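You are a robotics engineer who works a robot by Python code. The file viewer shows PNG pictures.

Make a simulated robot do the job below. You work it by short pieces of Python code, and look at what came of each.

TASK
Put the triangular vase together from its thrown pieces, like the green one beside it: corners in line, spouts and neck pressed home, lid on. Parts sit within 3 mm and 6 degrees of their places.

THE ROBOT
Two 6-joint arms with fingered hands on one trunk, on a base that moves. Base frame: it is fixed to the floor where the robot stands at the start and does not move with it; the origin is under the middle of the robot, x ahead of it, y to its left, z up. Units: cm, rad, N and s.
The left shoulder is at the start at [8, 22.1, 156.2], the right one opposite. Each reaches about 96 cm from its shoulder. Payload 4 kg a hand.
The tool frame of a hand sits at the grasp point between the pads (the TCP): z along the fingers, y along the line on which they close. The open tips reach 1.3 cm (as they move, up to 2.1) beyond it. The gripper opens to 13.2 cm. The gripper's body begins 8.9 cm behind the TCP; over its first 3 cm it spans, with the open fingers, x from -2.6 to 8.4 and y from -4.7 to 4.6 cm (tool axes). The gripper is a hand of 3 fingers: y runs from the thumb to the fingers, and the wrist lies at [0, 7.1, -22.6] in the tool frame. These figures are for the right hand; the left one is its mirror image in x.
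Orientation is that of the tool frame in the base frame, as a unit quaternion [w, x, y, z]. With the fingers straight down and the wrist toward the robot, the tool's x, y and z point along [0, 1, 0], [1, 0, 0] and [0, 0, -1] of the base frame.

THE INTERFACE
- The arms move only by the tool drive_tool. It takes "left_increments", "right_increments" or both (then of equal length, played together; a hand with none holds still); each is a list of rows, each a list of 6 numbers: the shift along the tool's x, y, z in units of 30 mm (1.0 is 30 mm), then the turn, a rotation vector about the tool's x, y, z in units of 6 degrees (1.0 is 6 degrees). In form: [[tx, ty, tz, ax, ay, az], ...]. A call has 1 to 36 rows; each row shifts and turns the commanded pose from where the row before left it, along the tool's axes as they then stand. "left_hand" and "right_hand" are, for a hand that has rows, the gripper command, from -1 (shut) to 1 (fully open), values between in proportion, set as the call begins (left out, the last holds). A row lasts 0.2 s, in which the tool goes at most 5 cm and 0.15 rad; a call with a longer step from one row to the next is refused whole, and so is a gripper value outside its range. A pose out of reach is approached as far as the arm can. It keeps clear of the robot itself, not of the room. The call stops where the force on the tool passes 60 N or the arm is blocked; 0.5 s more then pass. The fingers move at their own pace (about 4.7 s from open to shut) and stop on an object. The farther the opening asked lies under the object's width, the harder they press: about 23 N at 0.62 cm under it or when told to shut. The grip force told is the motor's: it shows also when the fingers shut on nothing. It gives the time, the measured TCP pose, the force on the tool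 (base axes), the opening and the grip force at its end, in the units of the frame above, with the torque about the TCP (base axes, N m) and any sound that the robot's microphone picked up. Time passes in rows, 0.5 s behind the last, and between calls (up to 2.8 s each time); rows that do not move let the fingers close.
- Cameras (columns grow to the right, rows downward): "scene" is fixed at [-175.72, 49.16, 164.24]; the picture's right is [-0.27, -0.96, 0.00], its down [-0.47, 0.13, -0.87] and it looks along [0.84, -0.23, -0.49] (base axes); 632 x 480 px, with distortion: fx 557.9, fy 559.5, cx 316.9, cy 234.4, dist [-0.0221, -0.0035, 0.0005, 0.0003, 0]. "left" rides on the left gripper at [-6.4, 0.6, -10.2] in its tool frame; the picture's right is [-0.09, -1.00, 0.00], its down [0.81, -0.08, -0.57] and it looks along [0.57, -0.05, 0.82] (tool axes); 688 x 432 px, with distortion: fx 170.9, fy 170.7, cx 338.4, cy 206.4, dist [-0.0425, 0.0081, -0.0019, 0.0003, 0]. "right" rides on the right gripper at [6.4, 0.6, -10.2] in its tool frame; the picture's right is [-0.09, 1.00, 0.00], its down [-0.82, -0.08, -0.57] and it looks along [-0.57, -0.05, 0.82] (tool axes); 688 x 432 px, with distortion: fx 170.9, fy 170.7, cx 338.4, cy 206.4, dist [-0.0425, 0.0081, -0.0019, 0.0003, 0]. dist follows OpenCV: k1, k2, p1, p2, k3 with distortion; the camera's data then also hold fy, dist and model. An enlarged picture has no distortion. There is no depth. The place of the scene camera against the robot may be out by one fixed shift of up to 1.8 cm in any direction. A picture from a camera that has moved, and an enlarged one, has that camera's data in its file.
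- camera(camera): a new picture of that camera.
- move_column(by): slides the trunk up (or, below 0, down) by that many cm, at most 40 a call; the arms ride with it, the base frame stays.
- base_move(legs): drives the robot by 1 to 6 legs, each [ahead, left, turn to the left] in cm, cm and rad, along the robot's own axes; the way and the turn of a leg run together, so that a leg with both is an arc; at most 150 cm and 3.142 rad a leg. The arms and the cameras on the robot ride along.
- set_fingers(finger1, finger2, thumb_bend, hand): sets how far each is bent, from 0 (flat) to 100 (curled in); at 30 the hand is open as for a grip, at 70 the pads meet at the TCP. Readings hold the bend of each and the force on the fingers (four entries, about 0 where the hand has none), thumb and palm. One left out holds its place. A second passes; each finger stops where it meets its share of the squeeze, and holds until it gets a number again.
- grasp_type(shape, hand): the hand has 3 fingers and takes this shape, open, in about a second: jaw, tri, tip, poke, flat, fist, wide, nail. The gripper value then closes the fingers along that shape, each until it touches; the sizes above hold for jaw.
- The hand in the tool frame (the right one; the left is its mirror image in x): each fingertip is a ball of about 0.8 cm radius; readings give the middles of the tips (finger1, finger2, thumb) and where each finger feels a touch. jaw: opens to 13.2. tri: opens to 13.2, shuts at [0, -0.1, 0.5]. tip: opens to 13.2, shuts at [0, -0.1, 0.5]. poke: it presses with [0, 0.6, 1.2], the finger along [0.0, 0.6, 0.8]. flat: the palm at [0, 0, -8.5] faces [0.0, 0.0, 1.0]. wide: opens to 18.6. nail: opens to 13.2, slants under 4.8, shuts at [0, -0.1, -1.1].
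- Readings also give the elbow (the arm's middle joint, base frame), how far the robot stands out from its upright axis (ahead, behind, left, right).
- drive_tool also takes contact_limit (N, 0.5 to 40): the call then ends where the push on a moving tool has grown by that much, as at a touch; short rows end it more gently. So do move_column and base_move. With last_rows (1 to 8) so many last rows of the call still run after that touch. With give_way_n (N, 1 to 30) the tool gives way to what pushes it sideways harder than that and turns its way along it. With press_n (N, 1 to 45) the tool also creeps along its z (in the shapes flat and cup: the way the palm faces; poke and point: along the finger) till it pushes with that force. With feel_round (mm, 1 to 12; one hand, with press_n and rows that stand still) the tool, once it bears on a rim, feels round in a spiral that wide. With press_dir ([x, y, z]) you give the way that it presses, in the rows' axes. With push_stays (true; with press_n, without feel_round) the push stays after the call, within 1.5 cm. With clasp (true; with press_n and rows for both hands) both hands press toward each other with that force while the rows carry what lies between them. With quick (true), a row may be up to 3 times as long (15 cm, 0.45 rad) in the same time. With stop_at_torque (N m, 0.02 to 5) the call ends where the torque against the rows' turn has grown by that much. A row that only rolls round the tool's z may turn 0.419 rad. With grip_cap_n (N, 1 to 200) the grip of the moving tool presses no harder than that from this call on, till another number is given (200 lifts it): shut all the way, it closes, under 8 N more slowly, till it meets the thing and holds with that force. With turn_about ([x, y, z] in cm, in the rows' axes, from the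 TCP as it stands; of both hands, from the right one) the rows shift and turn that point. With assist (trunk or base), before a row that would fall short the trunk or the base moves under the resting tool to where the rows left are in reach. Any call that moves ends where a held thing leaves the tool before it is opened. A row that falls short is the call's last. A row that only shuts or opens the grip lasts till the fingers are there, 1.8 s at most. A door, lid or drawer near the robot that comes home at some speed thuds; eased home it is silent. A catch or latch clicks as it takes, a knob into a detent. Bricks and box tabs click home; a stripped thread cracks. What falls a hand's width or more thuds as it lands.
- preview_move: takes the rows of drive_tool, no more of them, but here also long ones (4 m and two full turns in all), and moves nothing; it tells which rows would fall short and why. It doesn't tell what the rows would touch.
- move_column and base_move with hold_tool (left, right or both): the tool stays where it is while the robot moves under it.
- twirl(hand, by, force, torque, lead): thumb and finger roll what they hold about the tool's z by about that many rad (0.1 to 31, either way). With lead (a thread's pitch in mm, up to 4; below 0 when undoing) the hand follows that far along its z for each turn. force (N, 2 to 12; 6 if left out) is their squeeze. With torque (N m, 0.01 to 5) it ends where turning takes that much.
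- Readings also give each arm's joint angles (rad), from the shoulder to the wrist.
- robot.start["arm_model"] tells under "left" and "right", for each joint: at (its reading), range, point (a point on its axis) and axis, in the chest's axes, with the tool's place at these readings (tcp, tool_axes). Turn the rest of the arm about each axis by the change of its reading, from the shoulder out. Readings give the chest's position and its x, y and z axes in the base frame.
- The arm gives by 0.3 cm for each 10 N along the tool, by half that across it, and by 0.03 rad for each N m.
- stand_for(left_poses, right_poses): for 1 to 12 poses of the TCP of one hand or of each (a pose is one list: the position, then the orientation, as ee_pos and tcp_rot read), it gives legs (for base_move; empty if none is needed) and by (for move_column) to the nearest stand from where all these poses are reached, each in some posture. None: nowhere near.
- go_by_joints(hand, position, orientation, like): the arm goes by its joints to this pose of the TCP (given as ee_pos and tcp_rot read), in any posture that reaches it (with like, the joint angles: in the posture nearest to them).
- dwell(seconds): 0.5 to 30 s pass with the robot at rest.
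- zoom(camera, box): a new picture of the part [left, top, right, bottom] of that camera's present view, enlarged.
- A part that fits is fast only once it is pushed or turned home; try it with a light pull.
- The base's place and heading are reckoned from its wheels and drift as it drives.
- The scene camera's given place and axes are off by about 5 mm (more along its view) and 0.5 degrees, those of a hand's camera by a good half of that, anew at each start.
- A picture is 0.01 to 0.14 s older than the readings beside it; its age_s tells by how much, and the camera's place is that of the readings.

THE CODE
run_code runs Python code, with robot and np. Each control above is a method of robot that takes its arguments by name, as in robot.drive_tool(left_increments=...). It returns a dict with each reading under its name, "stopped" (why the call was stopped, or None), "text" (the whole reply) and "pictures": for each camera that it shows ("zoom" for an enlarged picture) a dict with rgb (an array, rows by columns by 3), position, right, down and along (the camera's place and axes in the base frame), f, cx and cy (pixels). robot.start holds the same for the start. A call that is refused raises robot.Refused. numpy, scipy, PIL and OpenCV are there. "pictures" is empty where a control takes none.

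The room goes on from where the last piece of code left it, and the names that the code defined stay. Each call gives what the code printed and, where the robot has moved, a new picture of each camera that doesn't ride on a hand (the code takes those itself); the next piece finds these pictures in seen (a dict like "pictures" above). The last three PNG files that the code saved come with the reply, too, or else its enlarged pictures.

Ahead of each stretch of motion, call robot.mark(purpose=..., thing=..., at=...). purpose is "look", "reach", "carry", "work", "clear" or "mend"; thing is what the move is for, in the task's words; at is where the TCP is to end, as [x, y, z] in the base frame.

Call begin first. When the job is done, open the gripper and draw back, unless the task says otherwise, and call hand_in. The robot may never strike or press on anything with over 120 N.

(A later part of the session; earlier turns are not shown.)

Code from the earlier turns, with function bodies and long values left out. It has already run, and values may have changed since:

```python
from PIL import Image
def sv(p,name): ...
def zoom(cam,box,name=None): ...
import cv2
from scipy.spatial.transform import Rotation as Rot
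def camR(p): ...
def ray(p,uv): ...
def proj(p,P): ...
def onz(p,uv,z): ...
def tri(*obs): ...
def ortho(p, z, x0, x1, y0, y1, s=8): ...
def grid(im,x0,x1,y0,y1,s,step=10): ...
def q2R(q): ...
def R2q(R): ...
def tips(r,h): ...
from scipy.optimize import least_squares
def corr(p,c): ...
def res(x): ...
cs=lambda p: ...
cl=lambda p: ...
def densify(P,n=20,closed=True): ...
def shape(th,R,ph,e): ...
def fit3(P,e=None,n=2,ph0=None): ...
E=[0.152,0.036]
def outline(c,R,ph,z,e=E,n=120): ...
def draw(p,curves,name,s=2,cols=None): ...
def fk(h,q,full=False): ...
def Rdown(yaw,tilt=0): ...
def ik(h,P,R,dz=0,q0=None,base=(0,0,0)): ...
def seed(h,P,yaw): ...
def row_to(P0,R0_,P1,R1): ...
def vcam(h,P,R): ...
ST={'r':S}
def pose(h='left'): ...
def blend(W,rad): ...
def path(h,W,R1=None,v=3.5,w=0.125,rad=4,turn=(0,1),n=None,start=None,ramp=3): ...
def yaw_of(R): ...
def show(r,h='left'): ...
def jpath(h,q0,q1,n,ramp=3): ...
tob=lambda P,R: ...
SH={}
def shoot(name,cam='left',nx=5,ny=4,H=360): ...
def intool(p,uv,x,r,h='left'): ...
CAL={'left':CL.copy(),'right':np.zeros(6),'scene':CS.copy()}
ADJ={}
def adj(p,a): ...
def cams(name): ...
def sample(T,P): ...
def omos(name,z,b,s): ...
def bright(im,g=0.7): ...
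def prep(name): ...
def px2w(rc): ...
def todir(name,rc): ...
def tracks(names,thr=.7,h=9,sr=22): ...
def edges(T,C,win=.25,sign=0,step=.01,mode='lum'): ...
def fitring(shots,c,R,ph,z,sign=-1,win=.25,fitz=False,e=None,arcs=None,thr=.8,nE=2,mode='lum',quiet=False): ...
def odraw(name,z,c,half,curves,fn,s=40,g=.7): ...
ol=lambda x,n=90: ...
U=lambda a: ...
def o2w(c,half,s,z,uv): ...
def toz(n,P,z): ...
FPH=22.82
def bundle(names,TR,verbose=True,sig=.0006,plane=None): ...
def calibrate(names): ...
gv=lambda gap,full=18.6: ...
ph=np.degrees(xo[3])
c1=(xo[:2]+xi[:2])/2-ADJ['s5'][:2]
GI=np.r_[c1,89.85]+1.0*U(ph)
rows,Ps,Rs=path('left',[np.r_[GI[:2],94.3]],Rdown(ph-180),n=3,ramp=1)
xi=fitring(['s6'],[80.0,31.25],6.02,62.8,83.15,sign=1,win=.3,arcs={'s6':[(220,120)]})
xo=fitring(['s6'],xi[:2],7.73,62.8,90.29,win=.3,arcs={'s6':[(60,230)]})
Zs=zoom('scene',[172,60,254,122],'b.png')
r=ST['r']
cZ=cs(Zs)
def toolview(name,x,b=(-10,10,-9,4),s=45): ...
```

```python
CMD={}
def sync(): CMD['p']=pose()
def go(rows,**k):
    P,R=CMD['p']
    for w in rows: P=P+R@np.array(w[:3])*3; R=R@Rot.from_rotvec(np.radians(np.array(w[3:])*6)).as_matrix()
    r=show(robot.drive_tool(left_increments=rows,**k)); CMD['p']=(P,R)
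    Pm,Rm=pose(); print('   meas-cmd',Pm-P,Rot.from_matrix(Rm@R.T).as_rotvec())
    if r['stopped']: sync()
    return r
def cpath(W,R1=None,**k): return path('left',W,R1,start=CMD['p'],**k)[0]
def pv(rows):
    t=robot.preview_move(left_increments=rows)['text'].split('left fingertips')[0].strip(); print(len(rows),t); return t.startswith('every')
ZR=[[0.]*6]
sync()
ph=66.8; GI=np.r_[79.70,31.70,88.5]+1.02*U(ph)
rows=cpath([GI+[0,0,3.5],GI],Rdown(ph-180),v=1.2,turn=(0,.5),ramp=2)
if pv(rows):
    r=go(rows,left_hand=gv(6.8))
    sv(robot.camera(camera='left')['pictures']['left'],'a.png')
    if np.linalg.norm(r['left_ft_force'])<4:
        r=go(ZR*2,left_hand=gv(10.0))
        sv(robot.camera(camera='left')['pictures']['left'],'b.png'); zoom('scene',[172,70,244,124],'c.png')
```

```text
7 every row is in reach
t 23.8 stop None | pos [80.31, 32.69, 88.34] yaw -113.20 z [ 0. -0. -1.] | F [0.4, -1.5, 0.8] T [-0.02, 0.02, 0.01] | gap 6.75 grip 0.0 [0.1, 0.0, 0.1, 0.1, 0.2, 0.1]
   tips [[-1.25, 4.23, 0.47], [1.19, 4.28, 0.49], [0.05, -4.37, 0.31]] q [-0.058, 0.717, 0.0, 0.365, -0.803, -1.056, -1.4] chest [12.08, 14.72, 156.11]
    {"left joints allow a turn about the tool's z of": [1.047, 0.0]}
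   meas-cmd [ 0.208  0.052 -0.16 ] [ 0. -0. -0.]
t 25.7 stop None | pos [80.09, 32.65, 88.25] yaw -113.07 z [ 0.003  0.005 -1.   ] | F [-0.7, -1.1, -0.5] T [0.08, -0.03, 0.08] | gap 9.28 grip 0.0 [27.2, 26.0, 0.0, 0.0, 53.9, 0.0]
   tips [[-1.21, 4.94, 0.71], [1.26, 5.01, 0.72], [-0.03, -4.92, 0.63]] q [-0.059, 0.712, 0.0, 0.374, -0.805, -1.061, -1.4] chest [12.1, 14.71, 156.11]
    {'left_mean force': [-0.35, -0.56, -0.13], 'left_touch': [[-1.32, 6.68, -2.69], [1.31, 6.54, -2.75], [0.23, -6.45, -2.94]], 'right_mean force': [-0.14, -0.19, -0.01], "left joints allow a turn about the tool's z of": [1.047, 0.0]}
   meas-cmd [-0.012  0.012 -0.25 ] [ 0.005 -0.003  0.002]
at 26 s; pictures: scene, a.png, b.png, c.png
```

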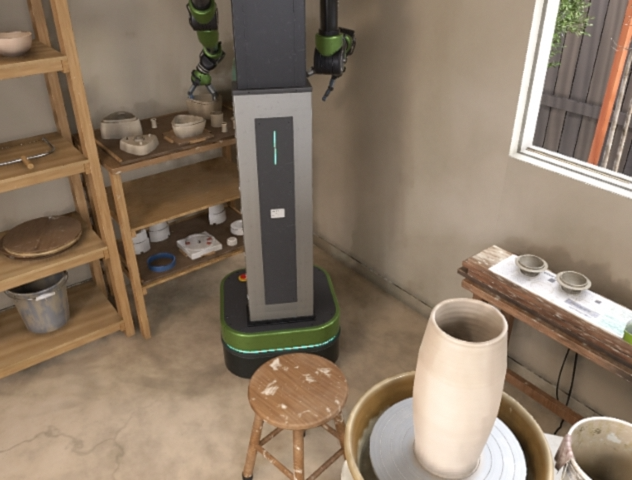

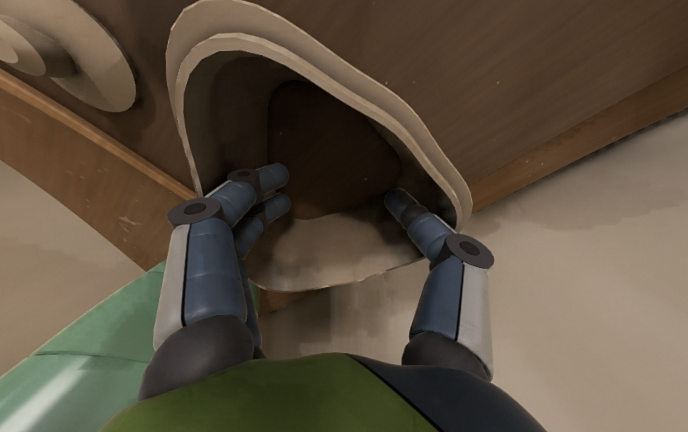

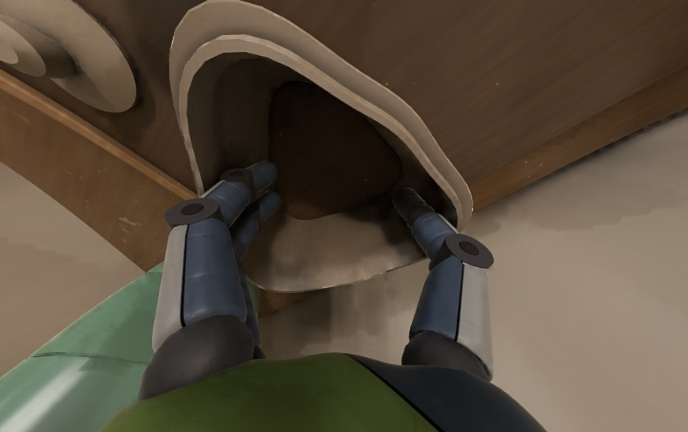

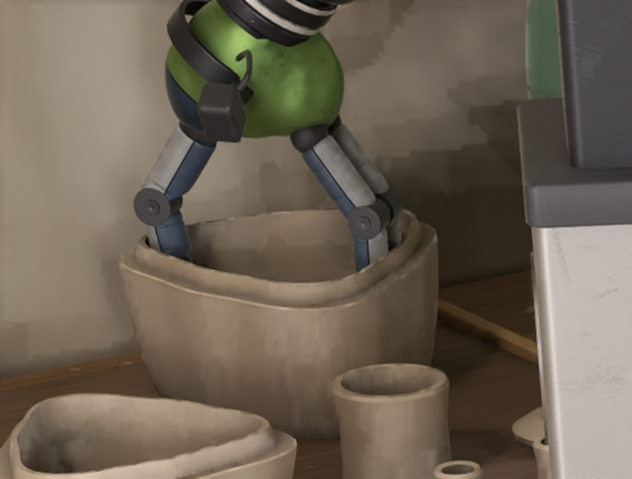

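```python
G0=zoom('left',[160,0,480,290])
robot.mark(purpose='carry',thing='belly ring onto the foot of the vase',at=[53.9,42.6,94.7])
P,R=CMD['p']
r=go(cpath([P+[-.2,0,1.5]],v=.6,ramp=2)+ZR*2,left_hand=gv(9.4))
G1p=zoom('left',[160,0,480,290])
Image.fromarray(bright(np.dstack([G0['rgb'][...,1],G1p['rgb'][...,1],G1p['rgb'][...,1]]))).save('a.png')
```

```text
t 28.1 stop None | pos [80.1, 32.53, 89.79] yaw -113.20 z [ 0.001  0.004 -1.   ] | F [0.1, 0.9, -4.3] T [0.08, -0.03, -0.01] | gap 9.0 grip 0.2 [32.9, 34.8, 0.0, 0.0, 69.9, 0.0]
   tips [[-1.18, 5.37, 0.58], [1.22, 5.49, 0.61], [0.0, -4.48, 0.69]] q [-0.059, 0.618, 0.0, 0.602, -0.757, -1.155, -1.504] chest [12.1, 14.59, 156.27]
    {'left_mean force': [-0.14, -0.05, -4.78], 'left_touch': [[-1.27, 6.88, -2.98], [1.35, 6.88, -2.95], [0.1, -6.1, -2.78]], 'right_mean force': [-0.09, -0.42, -0.15], "left joints allow a turn about the tool's z of": [1.047, -0.175]}
   meas-cmd [ 0.198 -0.108 -0.21 ] [ 0.004 -0.001 -0.   ]
at 28 s; pictures: scene, a.png
```

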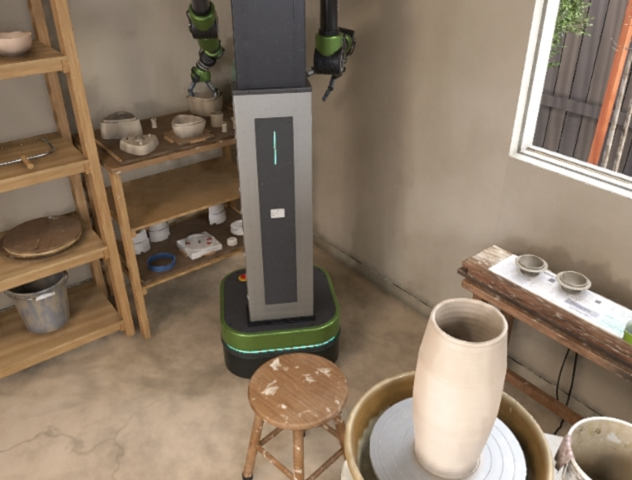

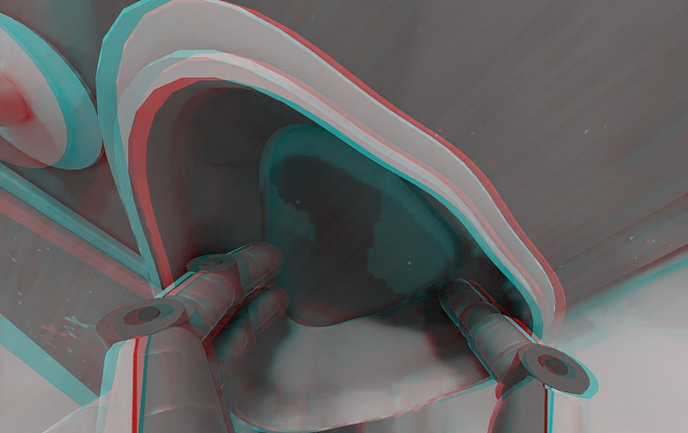

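```python
print(r['left_bend'])
r2=robot.camera(camera='left'); print(r2['text'][:900]); print(r2.keys())
G2p=zoom('left',[160,0,480,290])
Image.fromarray(bright(np.dstack([G1p['rgb'][...,1],G2p['rgb'][...,1],G2p['rgb'][...,1]]))).save('a.png')
```

```text
[42.0, 41.0, 42.0]
taken
dict_keys(['stopped', 'text', 'taken', 'pictures'])
at 28 s; pictures: a.png
```

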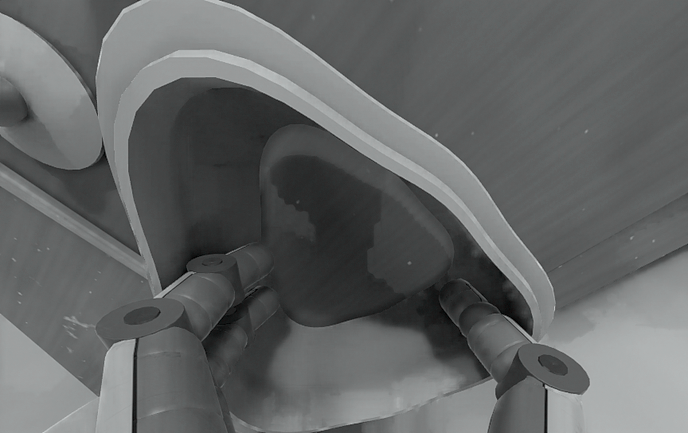

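```python
def fit6(shot,P0,R0_,curves,wins=(.3,.15,.08),thr=.8,free=(1,1,1,1,1,1)):
    T=cams(shot); o=T[0]['position']; P0=np.array(P0,float); fr=np.array(free,bool); th=np.arange(240)*1.5
    for w in wins:
        obs=[]
        for (Rr_,z,sign,arcs,*ee) in curves:
            ee=ee[0] if ee else E
            C=P0+outline([0,0],Rr_,0,z,ee,n=240)@R0_.T; Pm,sg=edges(T,C,w,sign); m=sg>thr
            if arcs: m&=np.any([((th-a)%360)<=((b-a)%360) for a,b in arcs],0)
            obs.append((Rr_,z,Pm[m],ee))
        def f(yy):
            y=np.zeros(6); y[fr]=yy; R=Rot.from_rotvec(y[3:]).as_matrix()@R0_; P=P0+y[:3]; oo=R.T@(o-P); out=[]
            for Rr_,z,Pm,ee in obs:
                Q=(Pm-P)@R; Q=oo+(Q-oo)*((z-oo[2])/(Q[:,2:]-oo[2])); out.append(np.hypot(Q[:,0],Q[:,1])-shape(np.arctan2(Q[:,1],Q[:,0]),Rr_,0,ee))
            return np.concatenate(out)
        s=least_squares(f,np.zeros(fr.sum()),loss='cauchy',f_scale=max(.02,w/6)); y=np.zeros(6); y[fr]=s.x
        P0=P0+y[:3]; R0_=Rot.from_rotvec(y[3:]).as_matrix()@R0_
    k=np.cumsum([len(x[2]) for x in obs])[:-1]
    print(shot,'P',P0,'ph %.2f'%np.degrees(np.arctan2(R0_[1,0],R0_[0,0])),'axis',R0_[:,2],'n',[len(x[2]) for x in obs],'mad',[np.median(abs(v)).round(3).item() for v in np.split(s.fun,k) if len(v)])
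    return P0,R0_
Rz=lambda a:Rot.from_euler('z',a,degrees=True).as_matrix()
def curves3(P,R,curves): return [P+outline([0,0],c[0],0,c[1],c[4] if len(c)>4 else E,n=90)@R.T for c in curves]
shoot('s7'); Pm,Rm=pose()
C1=[(6.02,0,1,[(180,-20)]),(7.72,7.14,-1,[(5,150)]),(6.46,8.11,1,[(235,320)])]
Po,Ro=fit6('s7',Pm-1.4*U(66.8)+[0,0,-5.15],Rz(66.8),C1,wins=(.35,.25,.15,.08))
odraw('s7',Po[2]+7,Po,11,curves3(Po,Ro,C1),'a.png')
```

```text
s7 P [79.465 31.325 84.793] ph 65.51 axis [0.06  0.041 0.997] n [67, 83, 29] mad [0.026, 0.033, 0.016]
at 28 s; pictures: a.png
```

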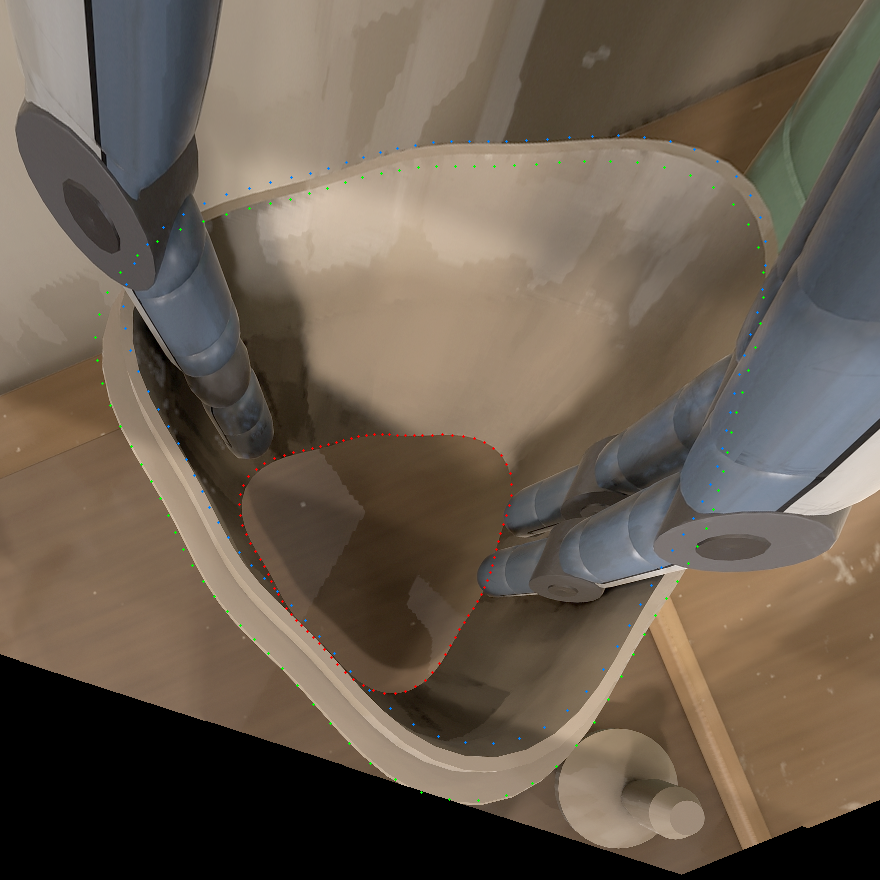

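```python
a1=fitring(['s2','s3'],[80,31.14],7.72,62.8,90.28,win=.12,fitz=True,arcs={'s3':[(65,225)]})
a2=fitring(['s2','s3'],[80,31.14],6.01,62.8,83.17,sign=1,win=.12,fitz=True,arcs={'s3':[(200,60)]})
a3=fitring(['s1','s2','s3'],[80,31.14],6.46,62.8,91.27,sign=1,win=.1,fitz=True,arcs={'s3':[(80,225)]})
a4=fitring(['s1','s3'],[80,31.14],6.74,62.8,91.27,sign=-1,win=.1,fitz=False,arcs={'s3':[(295,30)],'s1':[(100,270)]})
C1=[(a2[2],0,1,[(180,-20)]),(a1[2],a1[4]-a2[4],-1,[(5,100),(130,160)]),(a3[2],a3[4]-a2[4],1,[(20,160)]),(a4[2],a3[4]-a2[4],-1,[(235,300)])]
for dz in (-5.2,-5.0):
    Po,Ro=fit6('s7',Pm-1.4*U(66.8)+[0,0,dz],Rz(66.8),C1,wins=(.3,.2),free=(1,1,1,0,0,1))
    Po,Ro=fit6('s7',Po,Ro,C1,wins=(.2,.15,.08))
odraw('s7',Po[2]+7,Po,11,curves3(Po,Ro,C1),'a.png')
```

```text
['s2', 's3'] c [80.024 31.142] R 7.726 ph 62.79 z 90.283  n [237, 107] mad 0.001
['s2', 's3'] c [80.009 31.142] R 6.005 ph 62.76 z 83.185  n [239, 112] mad 0.010
['s1', 's2', 's3'] c [80.022 31.142] R 6.449 ph 62.77 z 91.294  n [162, 169, 97] mad 0.001
['s1', 's3'] c [80.005 31.213] R 6.785 ph 62.80 z 91.270  n [59, 64] mad 0.012
s7 P [79.428 31.311 84.617] ph 66.52 axis [0. 0. 1.] n [76, 83, 93, 44] mad [0.063, 0.013, 0.025, 0.099]
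s7 P [79.406 31.173 84.575] ph 66.64 axis [0.011 0.027 1.   ] n [67, 83, 93, 44] mad [0.019, 0.002, 0.001, 0.002]
s7 P [79.416 31.305 84.6  ] ph 66.62 axis [0. 0. 1.] n [81, 83, 93, 44] mad [0.048, 0.014, 0.024, 0.087]
s7 P [79.406 31.171 84.574] ph 66.64 axis [0.011 0.028 1.   ] n [66, 83, 93, 44] mad [0.011, 0.002, 0.002, 0.005]
at 28 s; pictures: a.png
```

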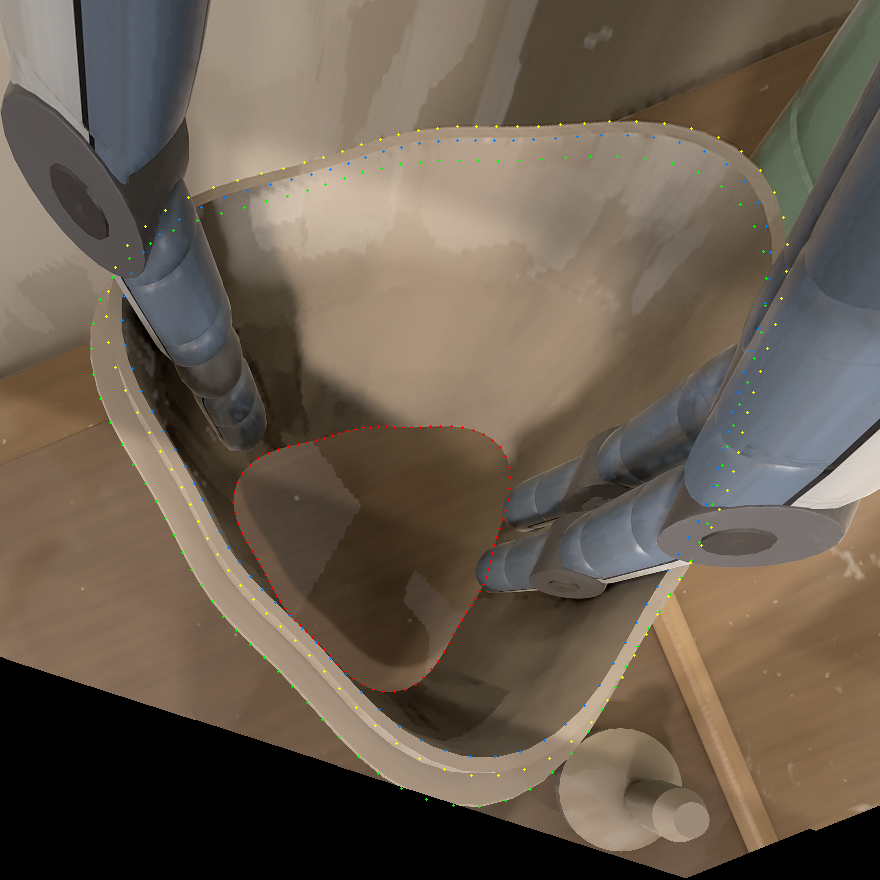

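```python
FOOT=np.array([53.04,42.12])
def tool_for(Po,Ro,Pt,Rt,ref=None):
    Pm,Rm=ref or pose(); D=Rt@Ro.T
    return np.array(Pt)+D@(Pm-Po),D@Rm
Ph,Rh=tool_for(Po,Ro,np.r_[FOOT,91.7],Rz(FPH)); print(Ph,yaw_of(Rh))
P,R=CMD['p']
rows=cpath([np.r_[P[:2]+[-2,.6],98.5],np.r_[Ph[:2],98.5],Ph],Rh,v=2.8,rad=[6,3],turn=(.15,.9))
if pv(rows):
    r=go(rows+ZR*2)
    shoot('s8'); sv(SH['s8']['full'],'a.png'); zoom('scene',[150,75,236,140],'b.png')
```

```text
[54.339 42.554 96.959] -157.02184065474492
15 every row is in reach
t 31.9 stop None | pos [54.38, 42.84, 96.7] yaw -157.31 z [ 0.031  0.011 -0.999] | F [0.1, -0.3, -5.0] T [-0.01, -0.02, 0.0] | gap 9.04 grip 0.0 [31.1, 32.6, 0.0, 0.0, 66.3, 0.0]
   tips [[-1.18, 5.49, 0.6], [1.22, 5.49, 0.61], [0.02, -4.46, 0.74]] q [0.276, -0.349, 0.0, 2.012, -0.192, -0.953, -2.852] chest [11.93, 14.72, 156.22]
    {'left_mean force': [-0.25, -0.15, -5.02], 'left_touch': [[-1.33, 6.88, -2.86], [1.32, 6.9, -2.83], [0.1, -6.04, -2.85]], 'right_mean force': [0.11, -0.2, 0.23], "left joints allow a turn about the tool's z of": [0.0, -1.745]}
   meas-cmd [ 0.041  0.286 -0.259] [-0.004 -0.001 -0.005]
at 32 s; pictures: scene, a.png, b.png
```

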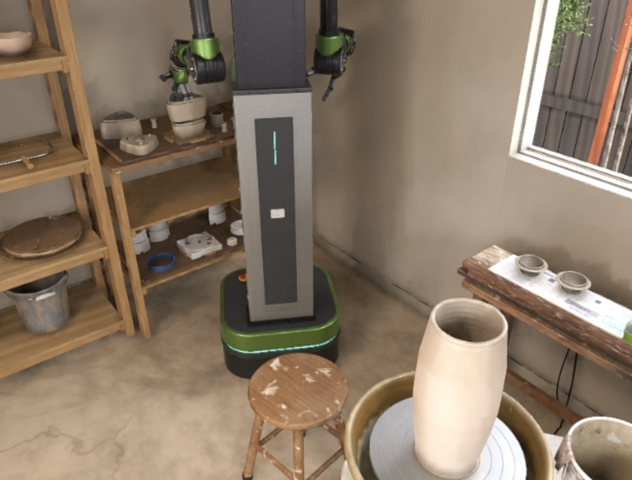

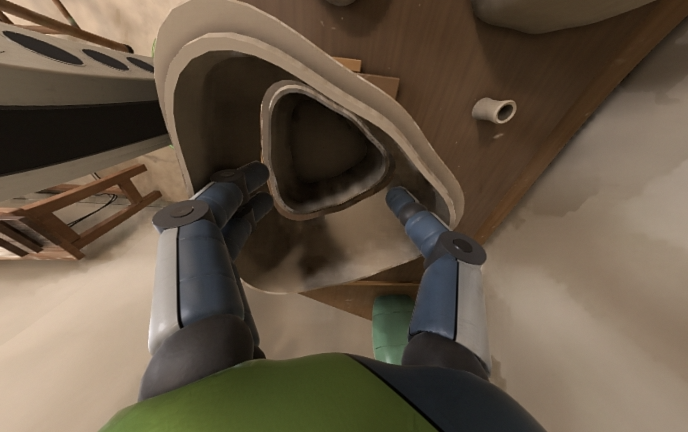

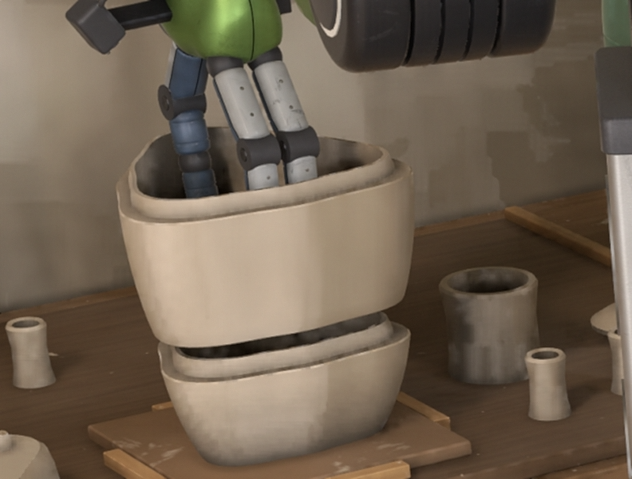

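```python
def carried(Po,Ro,shot_from):
    r0=SH[shot_from]['r']; Pa,Ra=np.array(r0['left_ee_pos']),q2R(r0['left_tcp_rot']); Pb,Rb_=pose(); D=Rb_@Ra.T
    return Pb+D@(Po-Pa),D@Ro
Pg,Rg=carried(Po,Ro,'s7')
C1[0]=(6.005,0,0,[(180,-20)])
Po8,Ro8=fit6('s8',Pg,Rg,C1[1:],wins=(.2,.15,.08)); print(Pg,Rg[:,2])
xf=fitring(['s8'],FOOT,5.435,FPH,90.5,sign=1,win=.3,arcs={'s8':[(20,270)]})
Pf,Rf=fit6('s8',np.r_[xf[:2],90.5],Rz(np.degrees(xf[3])),[(5.435,0,1,[(0,250)])],wins=(.1,.08),free=(1,1,1,0,0,1))
odraw('s8',90.5,FOOT,9,[ol(xf)]+curves3(Po8,Ro8,C1[:1]),'a.png',s=50,g=.55)
```

```text
s8 P [53.019 42.274 91.427] ph 22.62 axis [ 0.004 -0.008  1.   ] n [78, 93, 22] mad [0.009, 0.018, 0.006]
[53.081 42.391 91.442] [-0.001  0.004  1.   ]
['s8'] c [53.144 42.099] R 5.410 ph 22.84 z 90.500  n [165] mad 0.001
s8 P [53.147 42.067 90.407] ph 22.80 axis [0. 0. 1.] n [164] mad [0.0]
at 32 s; pictures: a.png
```

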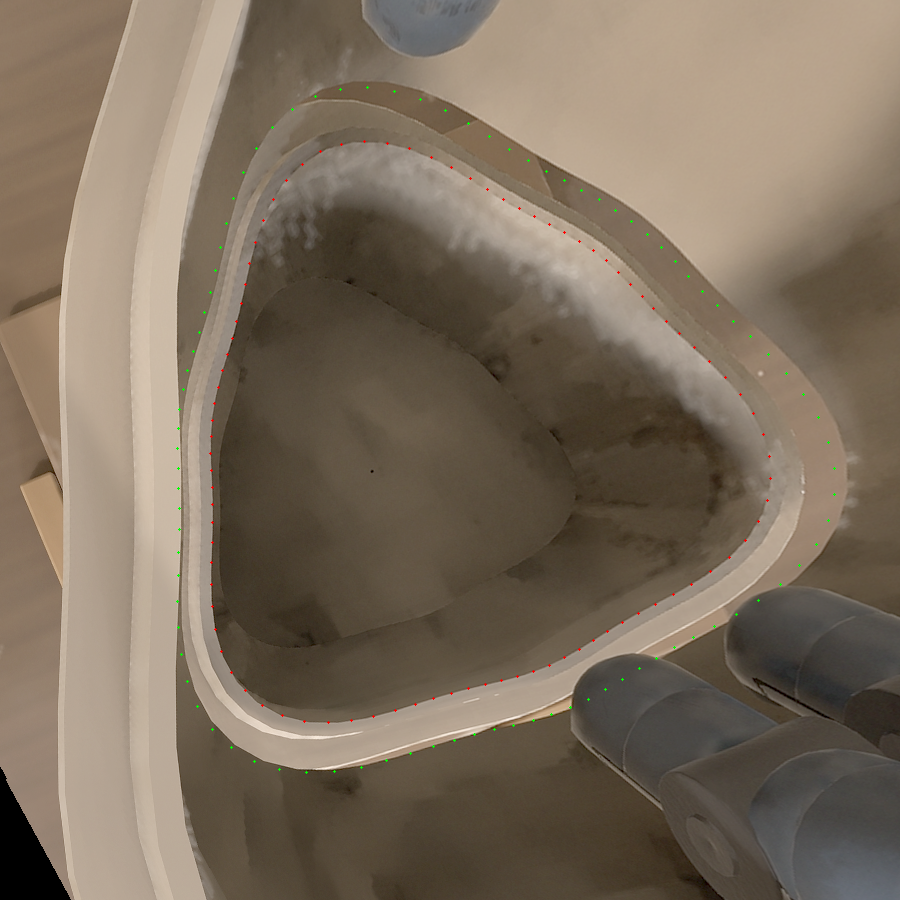

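```python
xb=fitring(['s8'],[53.1,42.1],6.03,22.6,91.42,sign=0,win=.2,arcs={'s8':[(260,50),(150,195)]},thr=.4)
C1b=[(xb[2],0,0,[(240,30),(130,170)]),(C1[1][0],C1[1][1],-1,[(10,100)]),(C1[2][0],C1[2][1],1,[(25,150)]),(C1[3][0],C1[3][1],0,[(235,300)])]
for ax in ([0,0,0],[-.01,0,0],[-.02,0,0],[-.03,0,0]):
    Po8,Ro8=fit6('s8',np.r_[xb[:2],91.42],Rot.from_rotvec(ax).as_matrix()@Rz(np.degrees(xb[3])),C1b,wins=(.2,.15,.08),thr=.4)
odraw('s8',Po8[2]+7,Po8,11,curves3(Po8,Ro8,C1b),'a.png')
```

```text
['s8'] c [53.096 42.142] R 6.041 ph 22.66 z 91.420  n [131] mad 0.001
s8 P [53.064 42.192 91.499] ph 22.49 axis [0.002 0.003 1.   ] n [128, 60, 84, 44] mad [0.011, 0.009, 0.01, 0.009]
s8 P [53.063 42.191 91.499] ph 22.47 axis [0.002 0.003 1.   ] n [128, 60, 84, 44] mad [0.011, 0.001, 0.01, 0.01]
s8 P [53.063 42.191 91.499] ph 22.47 axis [0.002 0.003 1.   ] n [128, 60, 84, 44] mad [0.011, 0.001, 0.01, 0.01]
s8 P [53.063 42.191 91.499] ph 22.48 axis [0.002 0.003 1.   ] n [128, 60, 84, 44] mad [0.011, 0.001, 0.01, 0.01]
at 32 s; pictures: a.png
```

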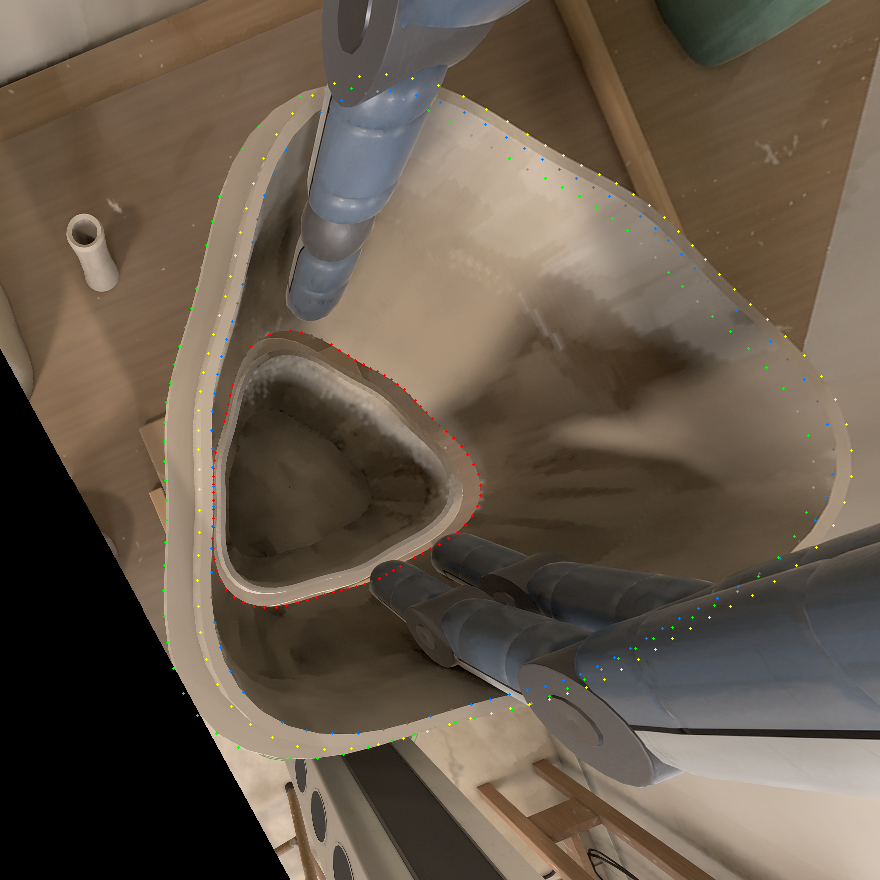

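```python
def rel(dP,dR=np.eye(3),about=None):
    P,R=CMD['p']; Pm,Rm=pose(); about=Pm if about is None else np.array(about)
    return P+np.array(dP)+(dR-np.eye(3))@(Pm-about),dR@R
P1,R1=rel([.07,-.09,-.6],Rz(.25),Po8)
rows=cpath([P1],R1,n=2,ramp=1)
rows+=path('left',[P1+[0,0,-1.85]],start=(P1,R1),v=.3,ramp=1)[0]
r=go(rows,contact_limit=9)
zoom('scene',[150,75,236,140],'b.png'); zoom('right',[400,70,500,150],'c.png'); zoom('left',[230,60,430,230],'a.png');
```

```text
t 34.0 stop None | pos [54.44, 42.58, 94.73] yaw -156.74 z [ 0.033  0.014 -0.999] | F [-0.9, 0.6, 5.0] T [0.1, -0.05, -0.02] | gap 9.09 grip 0.1 [33.5, 32.3, 0.1, 0.0, 69.4, 0.0]
   tips [[-1.18, 5.49, 0.6], [1.22, 5.49, 0.61], [0.02, -4.46, 0.74]] q [0.262, -0.342, 0.0, 1.948, -0.22, -0.899, -2.81] chest [11.79, 14.82, 156.2]
    {'left_touch': [[-1.29, 6.87, -2.72], [1.33, 6.96, -2.81], [0.13, -6.08, -2.87]], "left joints allow a turn about the tool's z of": [0.0, -1.745]}
   meas-cmd [0.034 0.11  0.221] [-0.001 -0.003  0.   ]
at 34 s; pictures: scene, b.png, c.png, a.png
```

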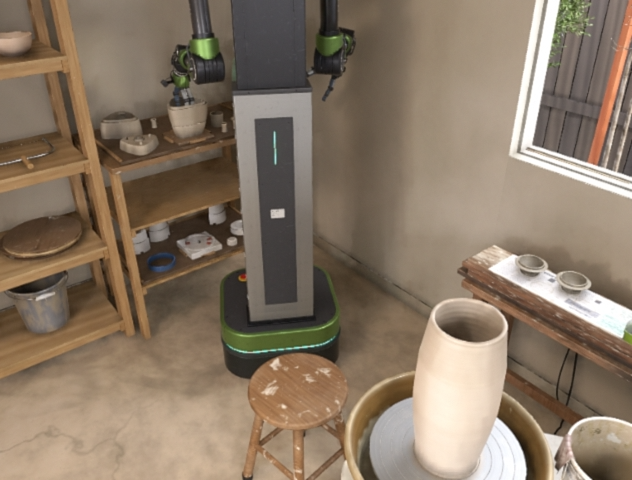

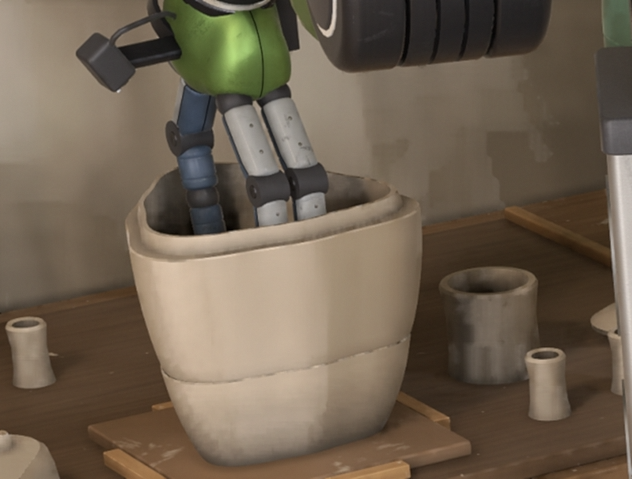

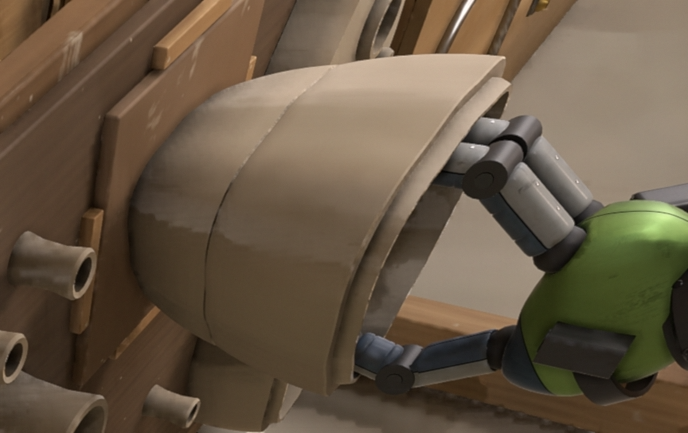

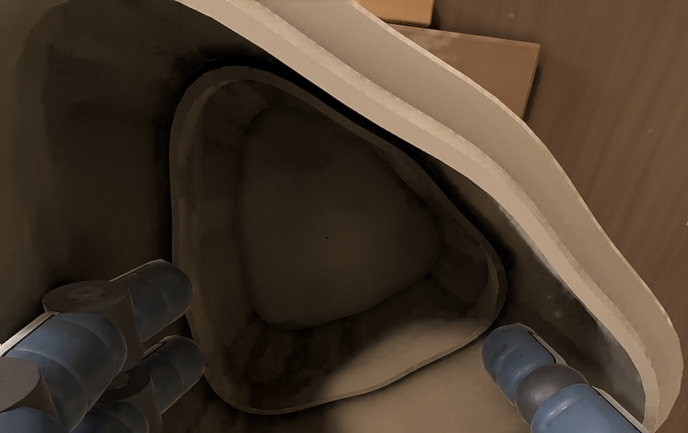

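```python
robot.mark(purpose='clear',thing='belly ring',at=[54.3,42.6,101.0])
r=show(robot.set_fingers(thumb_bend=57,hand='left')); print(r['left_bend'])
shoot('s9')
zoom('right',[455,75,485,100],'a.png'); zoom('scene',[126,108,146,124],'b.png'); sv(SH['s9']['full'],'c.png')
```

```text
t 35.1 stop None | pos [54.62, 42.66, 94.64] yaw -156.90 z [ 0.049  0.02  -0.999] | F [2.8, 3.5, 3.2] T [0.14, -0.46, 0.0] | gap 8.14 grip 17.8 [7.6, 9.6, 0.1, 0.0, 18.5, 0.0]
   tips [[-1.16, 5.69, 0.39], [1.16, 5.74, 0.53], [-0.03, -3.91, 0.62]] q [0.262, -0.347, 0.0, 1.948, -0.225, -0.878, -2.806] chest [11.72, 14.74, 156.27]
    {'left_mean force': [1.16, 2.39, 3.8], 'left_touch': [[-1.27, 7.12, -2.29], [1.35, 7.19, -2.18], [0.04, -5.84, -2.74]], 'right_mean force': [0.02, 0.12, 0.17]}
[40.0, 40.0, 55.0]
at 35 s; pictures: scene, a.png, b.png, c.png
```

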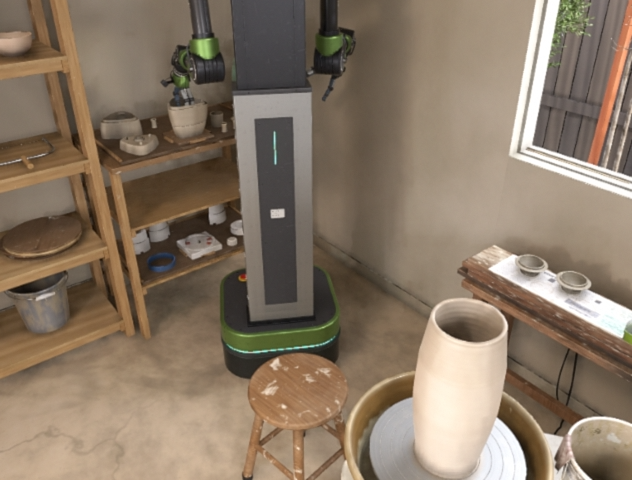

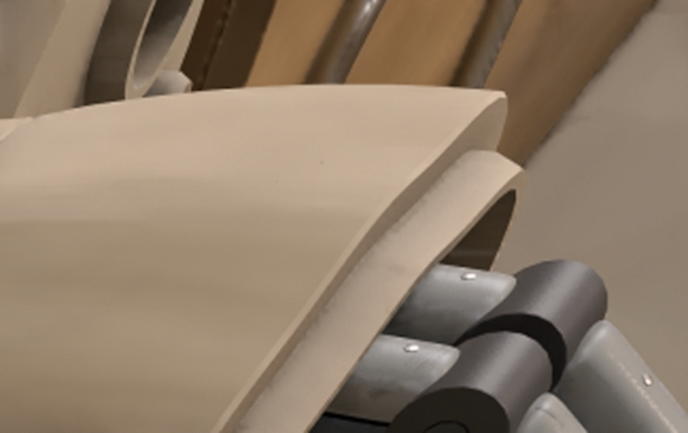

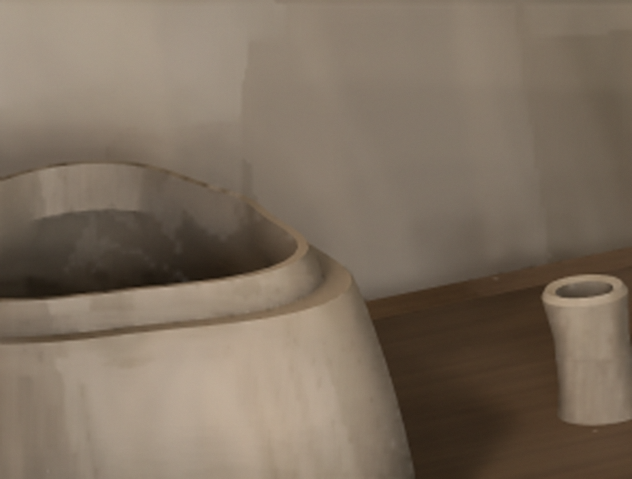

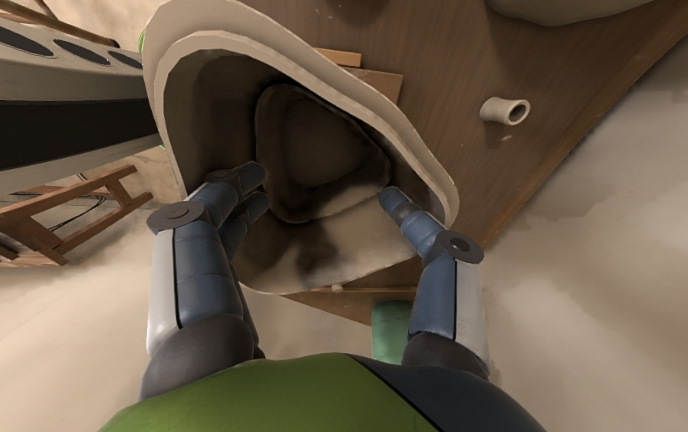

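```python
r=show(robot.set_fingers(finger1=54,finger2=54,thumb_bend=63,hand='left')); print(r['left_bend'])
zoom('scene',[150,75,236,140],'b.png'); zoom('right',[400,70,500,150],'c.png'); sv(robot.camera(camera='left')['pictures']['left'],'a.png')
```

```text
t 36.7 stop None | pos [54.51, 42.51, 94.42] yaw -156.74 z [ 0.03   0.013 -0.999] | F [0.2, -0.6, -0.3] T [-0.02, -0.01, -0.01] | gap 6.13 grip 0.2 [0.0, 0.0, 0.1, 0.1, 0.0, 0.0]
   tips [[-1.21, 4.25, 0.53], [1.19, 5.34, 0.62], [-0.04, -3.16, 0.41]] q [0.262, -0.342, 0.0, 1.941, -0.22, -0.894, -2.808] chest [11.72, 14.7, 156.27]
    {'left_mean force': [0.77, 0.79, 0.76], 'right_mean force': [-0.01, 0.02, 0.11]}
[49.0, 42.0, 56.0]
at 37 s; pictures: scene, b.png, c.png, a.png
```

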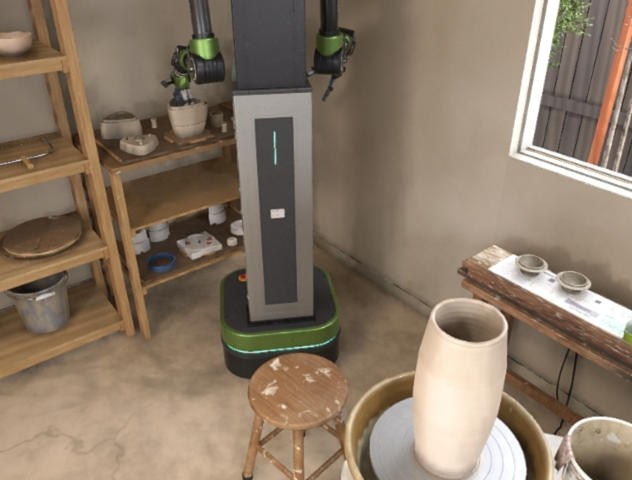

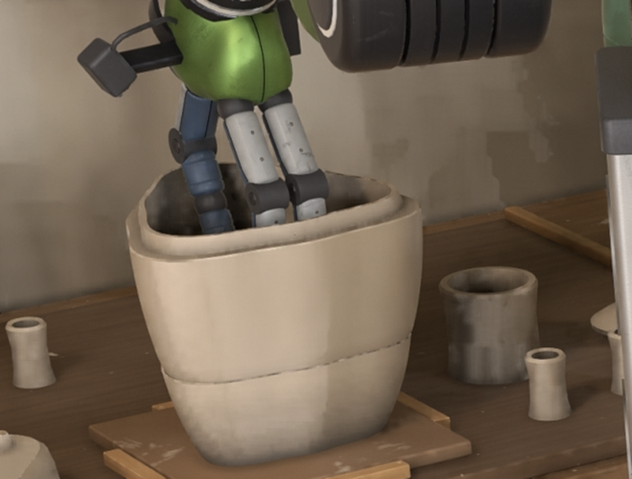

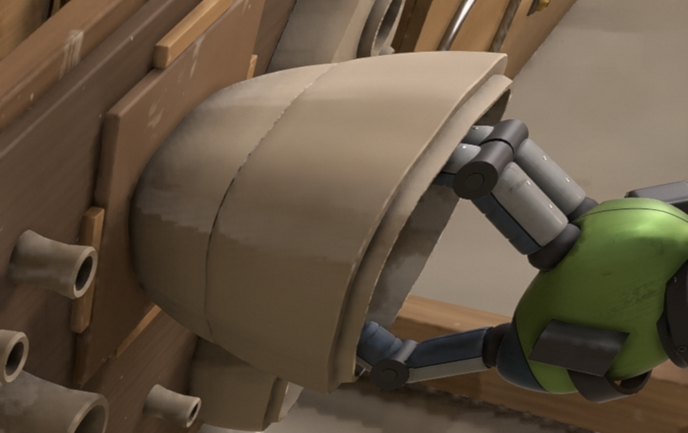

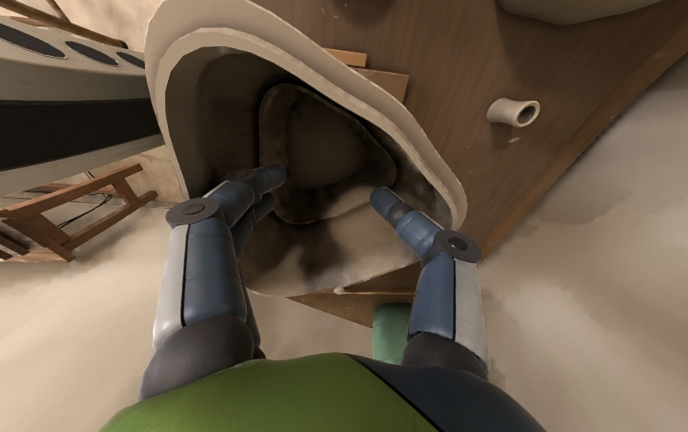

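```python
P,R=CMD['p']
r=go(cpath([P+[0,0,6.2]],v=2.2,ramp=2))
shoot('s10')
if r['stopped'] is None and np.linalg.norm(r['left_ft_force'])<2.5:
    G2=np.r_[64,68.7,89.6]+1.0*U(-123)
    robot.mark(purpose='reach',thing='upper ring of the vase',at=[float(v) for v in G2])
    rows=cpath([np.r_[57,50,103.5],np.r_[61.5,62,102.5],np.r_[G2[:2],97.5]],Rdown(-123),v=3.0,rad=5)
    if pv(rows):
        r=go(rows,left_hand=1,grip_cap_n=200)
        shoot('s11'); sv(SH['s10']['full'],'a.png'); sv(SH['s11']['full'],'b.png')
```

```text
t 38.3 stop None | pos [54.56, 42.51, 100.4] yaw -156.74 z [ 0.03   0.013 -0.999] | F [-0.2, -0.2, 0.2] T [0.0, -0.01, 0.01] | gap 6.13 grip 0.0 [0.0, 0.0, 0.1, 0.0, 0.1, 0.0]
   tips [[-1.21, 4.25, 0.53], [1.19, 5.34, 0.62], [-0.04, -3.16, 0.41]] q [0.26, -0.339, 0.0, 2.114, -0.197, -1.066, -2.848] chest [11.72, 14.7, 156.27]
    {"left joints allow a turn about the tool's z of": [0.0, -1.571]}
   meas-cmd [ 0.154  0.04  -0.309] [-0.001 -0.     0.   ]
13 every row is in reach
t 41.7 stop None | pos [63.63, 67.91, 97.28] yaw -123.35 z [ 0.004  0.005 -1.   ] | F [0.0, 0.0, -0.7] T [0.02, 0.03, 0.03] | gap 18.6 grip 0.1 [0.0, 0.0, 0.0, 0.0, 0.0, 0.0]
   tips [[-1.22, 10.17, -1.22], [1.17, 10.17, -1.19], [-0.03, -10.32, -1.43]] q [0.726, 0.199, 0.0, 1.475, -0.283, -1.021, -2.693] chest [11.98, 14.83, 156.28]
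    {"left joints allow a turn about the tool's z of": [0.175, -1.92]}
   meas-cmd [ 0.175  0.049 -0.22 ] [ 0.005 -0.004 -0.006]
at 42 s; pictures: scene, a.png, b.png
```

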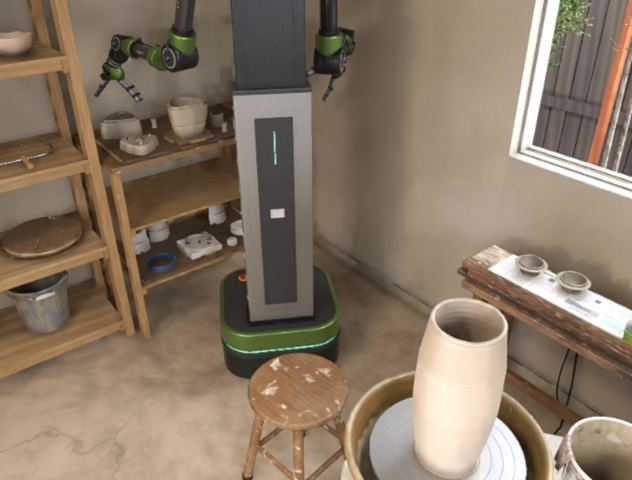

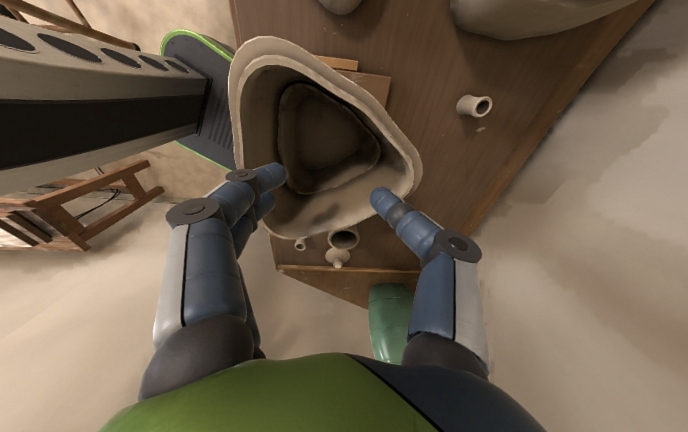

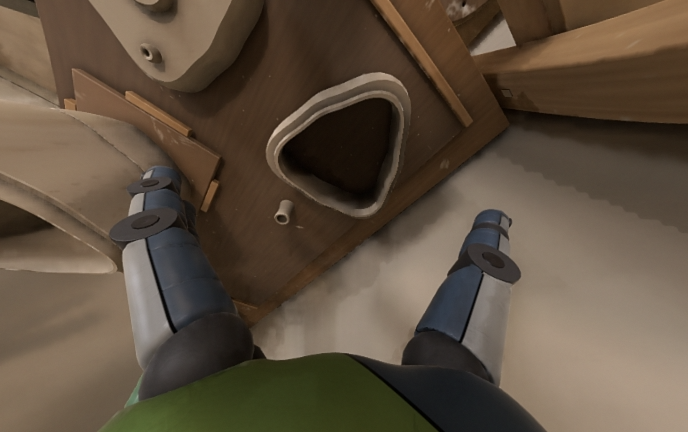

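```python
calibrate(['s0','s1','s2','s3','s6','s10','s11'])
b1=fitring(['s10'],[53.15,42.1],7.72,22.8,96.6,win=.25,arcs={'s10':[(30,200)]})
b2=fitring(['s10'],b1[:2],6.45,np.degrees(b1[3]),97.6,sign=1,win=.12,arcs={'s10':[(40,190),(240,340)]})
x2=fitring(['s11'],[64,68.7],5.7,-3,90.7,sign=1,win=.5)
odraw('s11',90.7,[64,68.7],10,[ol(x2)],'a.png'); odraw('s0',90.7,[64,68.7],10,[ol(x2)],'b.png'); odraw('s10',97.6,b1,11,[ol(b1),ol(b2)],'c.png')
```

```text
cal [ 0.036 -0.059  0.387] [ 0.677 -0.514 -0.834] sd [0.036 0.032 0.049] [0.609 0.79  1.136] drift [ 0.128  0.073 -0.001] n 148 [ 73  97 105  34  64  59  42] med mrad 0.085
s0 [-0.008 -0.001 -0.063] [-0.641  0.135  0.247]
s1 [ 0.011  0.003 -0.028] [ 0.238  0.158 -0.278]
s2 [-0.036 -0.065  0.006] [-1.3    0.614  0.134]
s3 [ 0.016  0.069 -0.074] [-0.344  0.216  1.087]
s6 [ 0.027 -0.019  0.049] [ 0.196 -0.849 -0.677]
s10 [-0.006 -0.039  0.019] [ 0.122 -0.638 -0.693]
s11 [-0.004  0.052  0.021] [ 0.604 -0.124  0.076]
board 83.164 0.009 34 free 83.35
['s10'] c [53.199 41.992] R 7.697 ph 22.84 z 96.600  n [114] mad 0.001
['s10'] c [53.2   41.984] R 6.430 ph 22.78 z 97.600  n [118] mad 0.009
['s11'] c [63.948 68.585] R 5.248 ph -2.37 z 90.700  n [239] mad 0.016
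at 42 s; pictures: a.png, b.png, c.png
```

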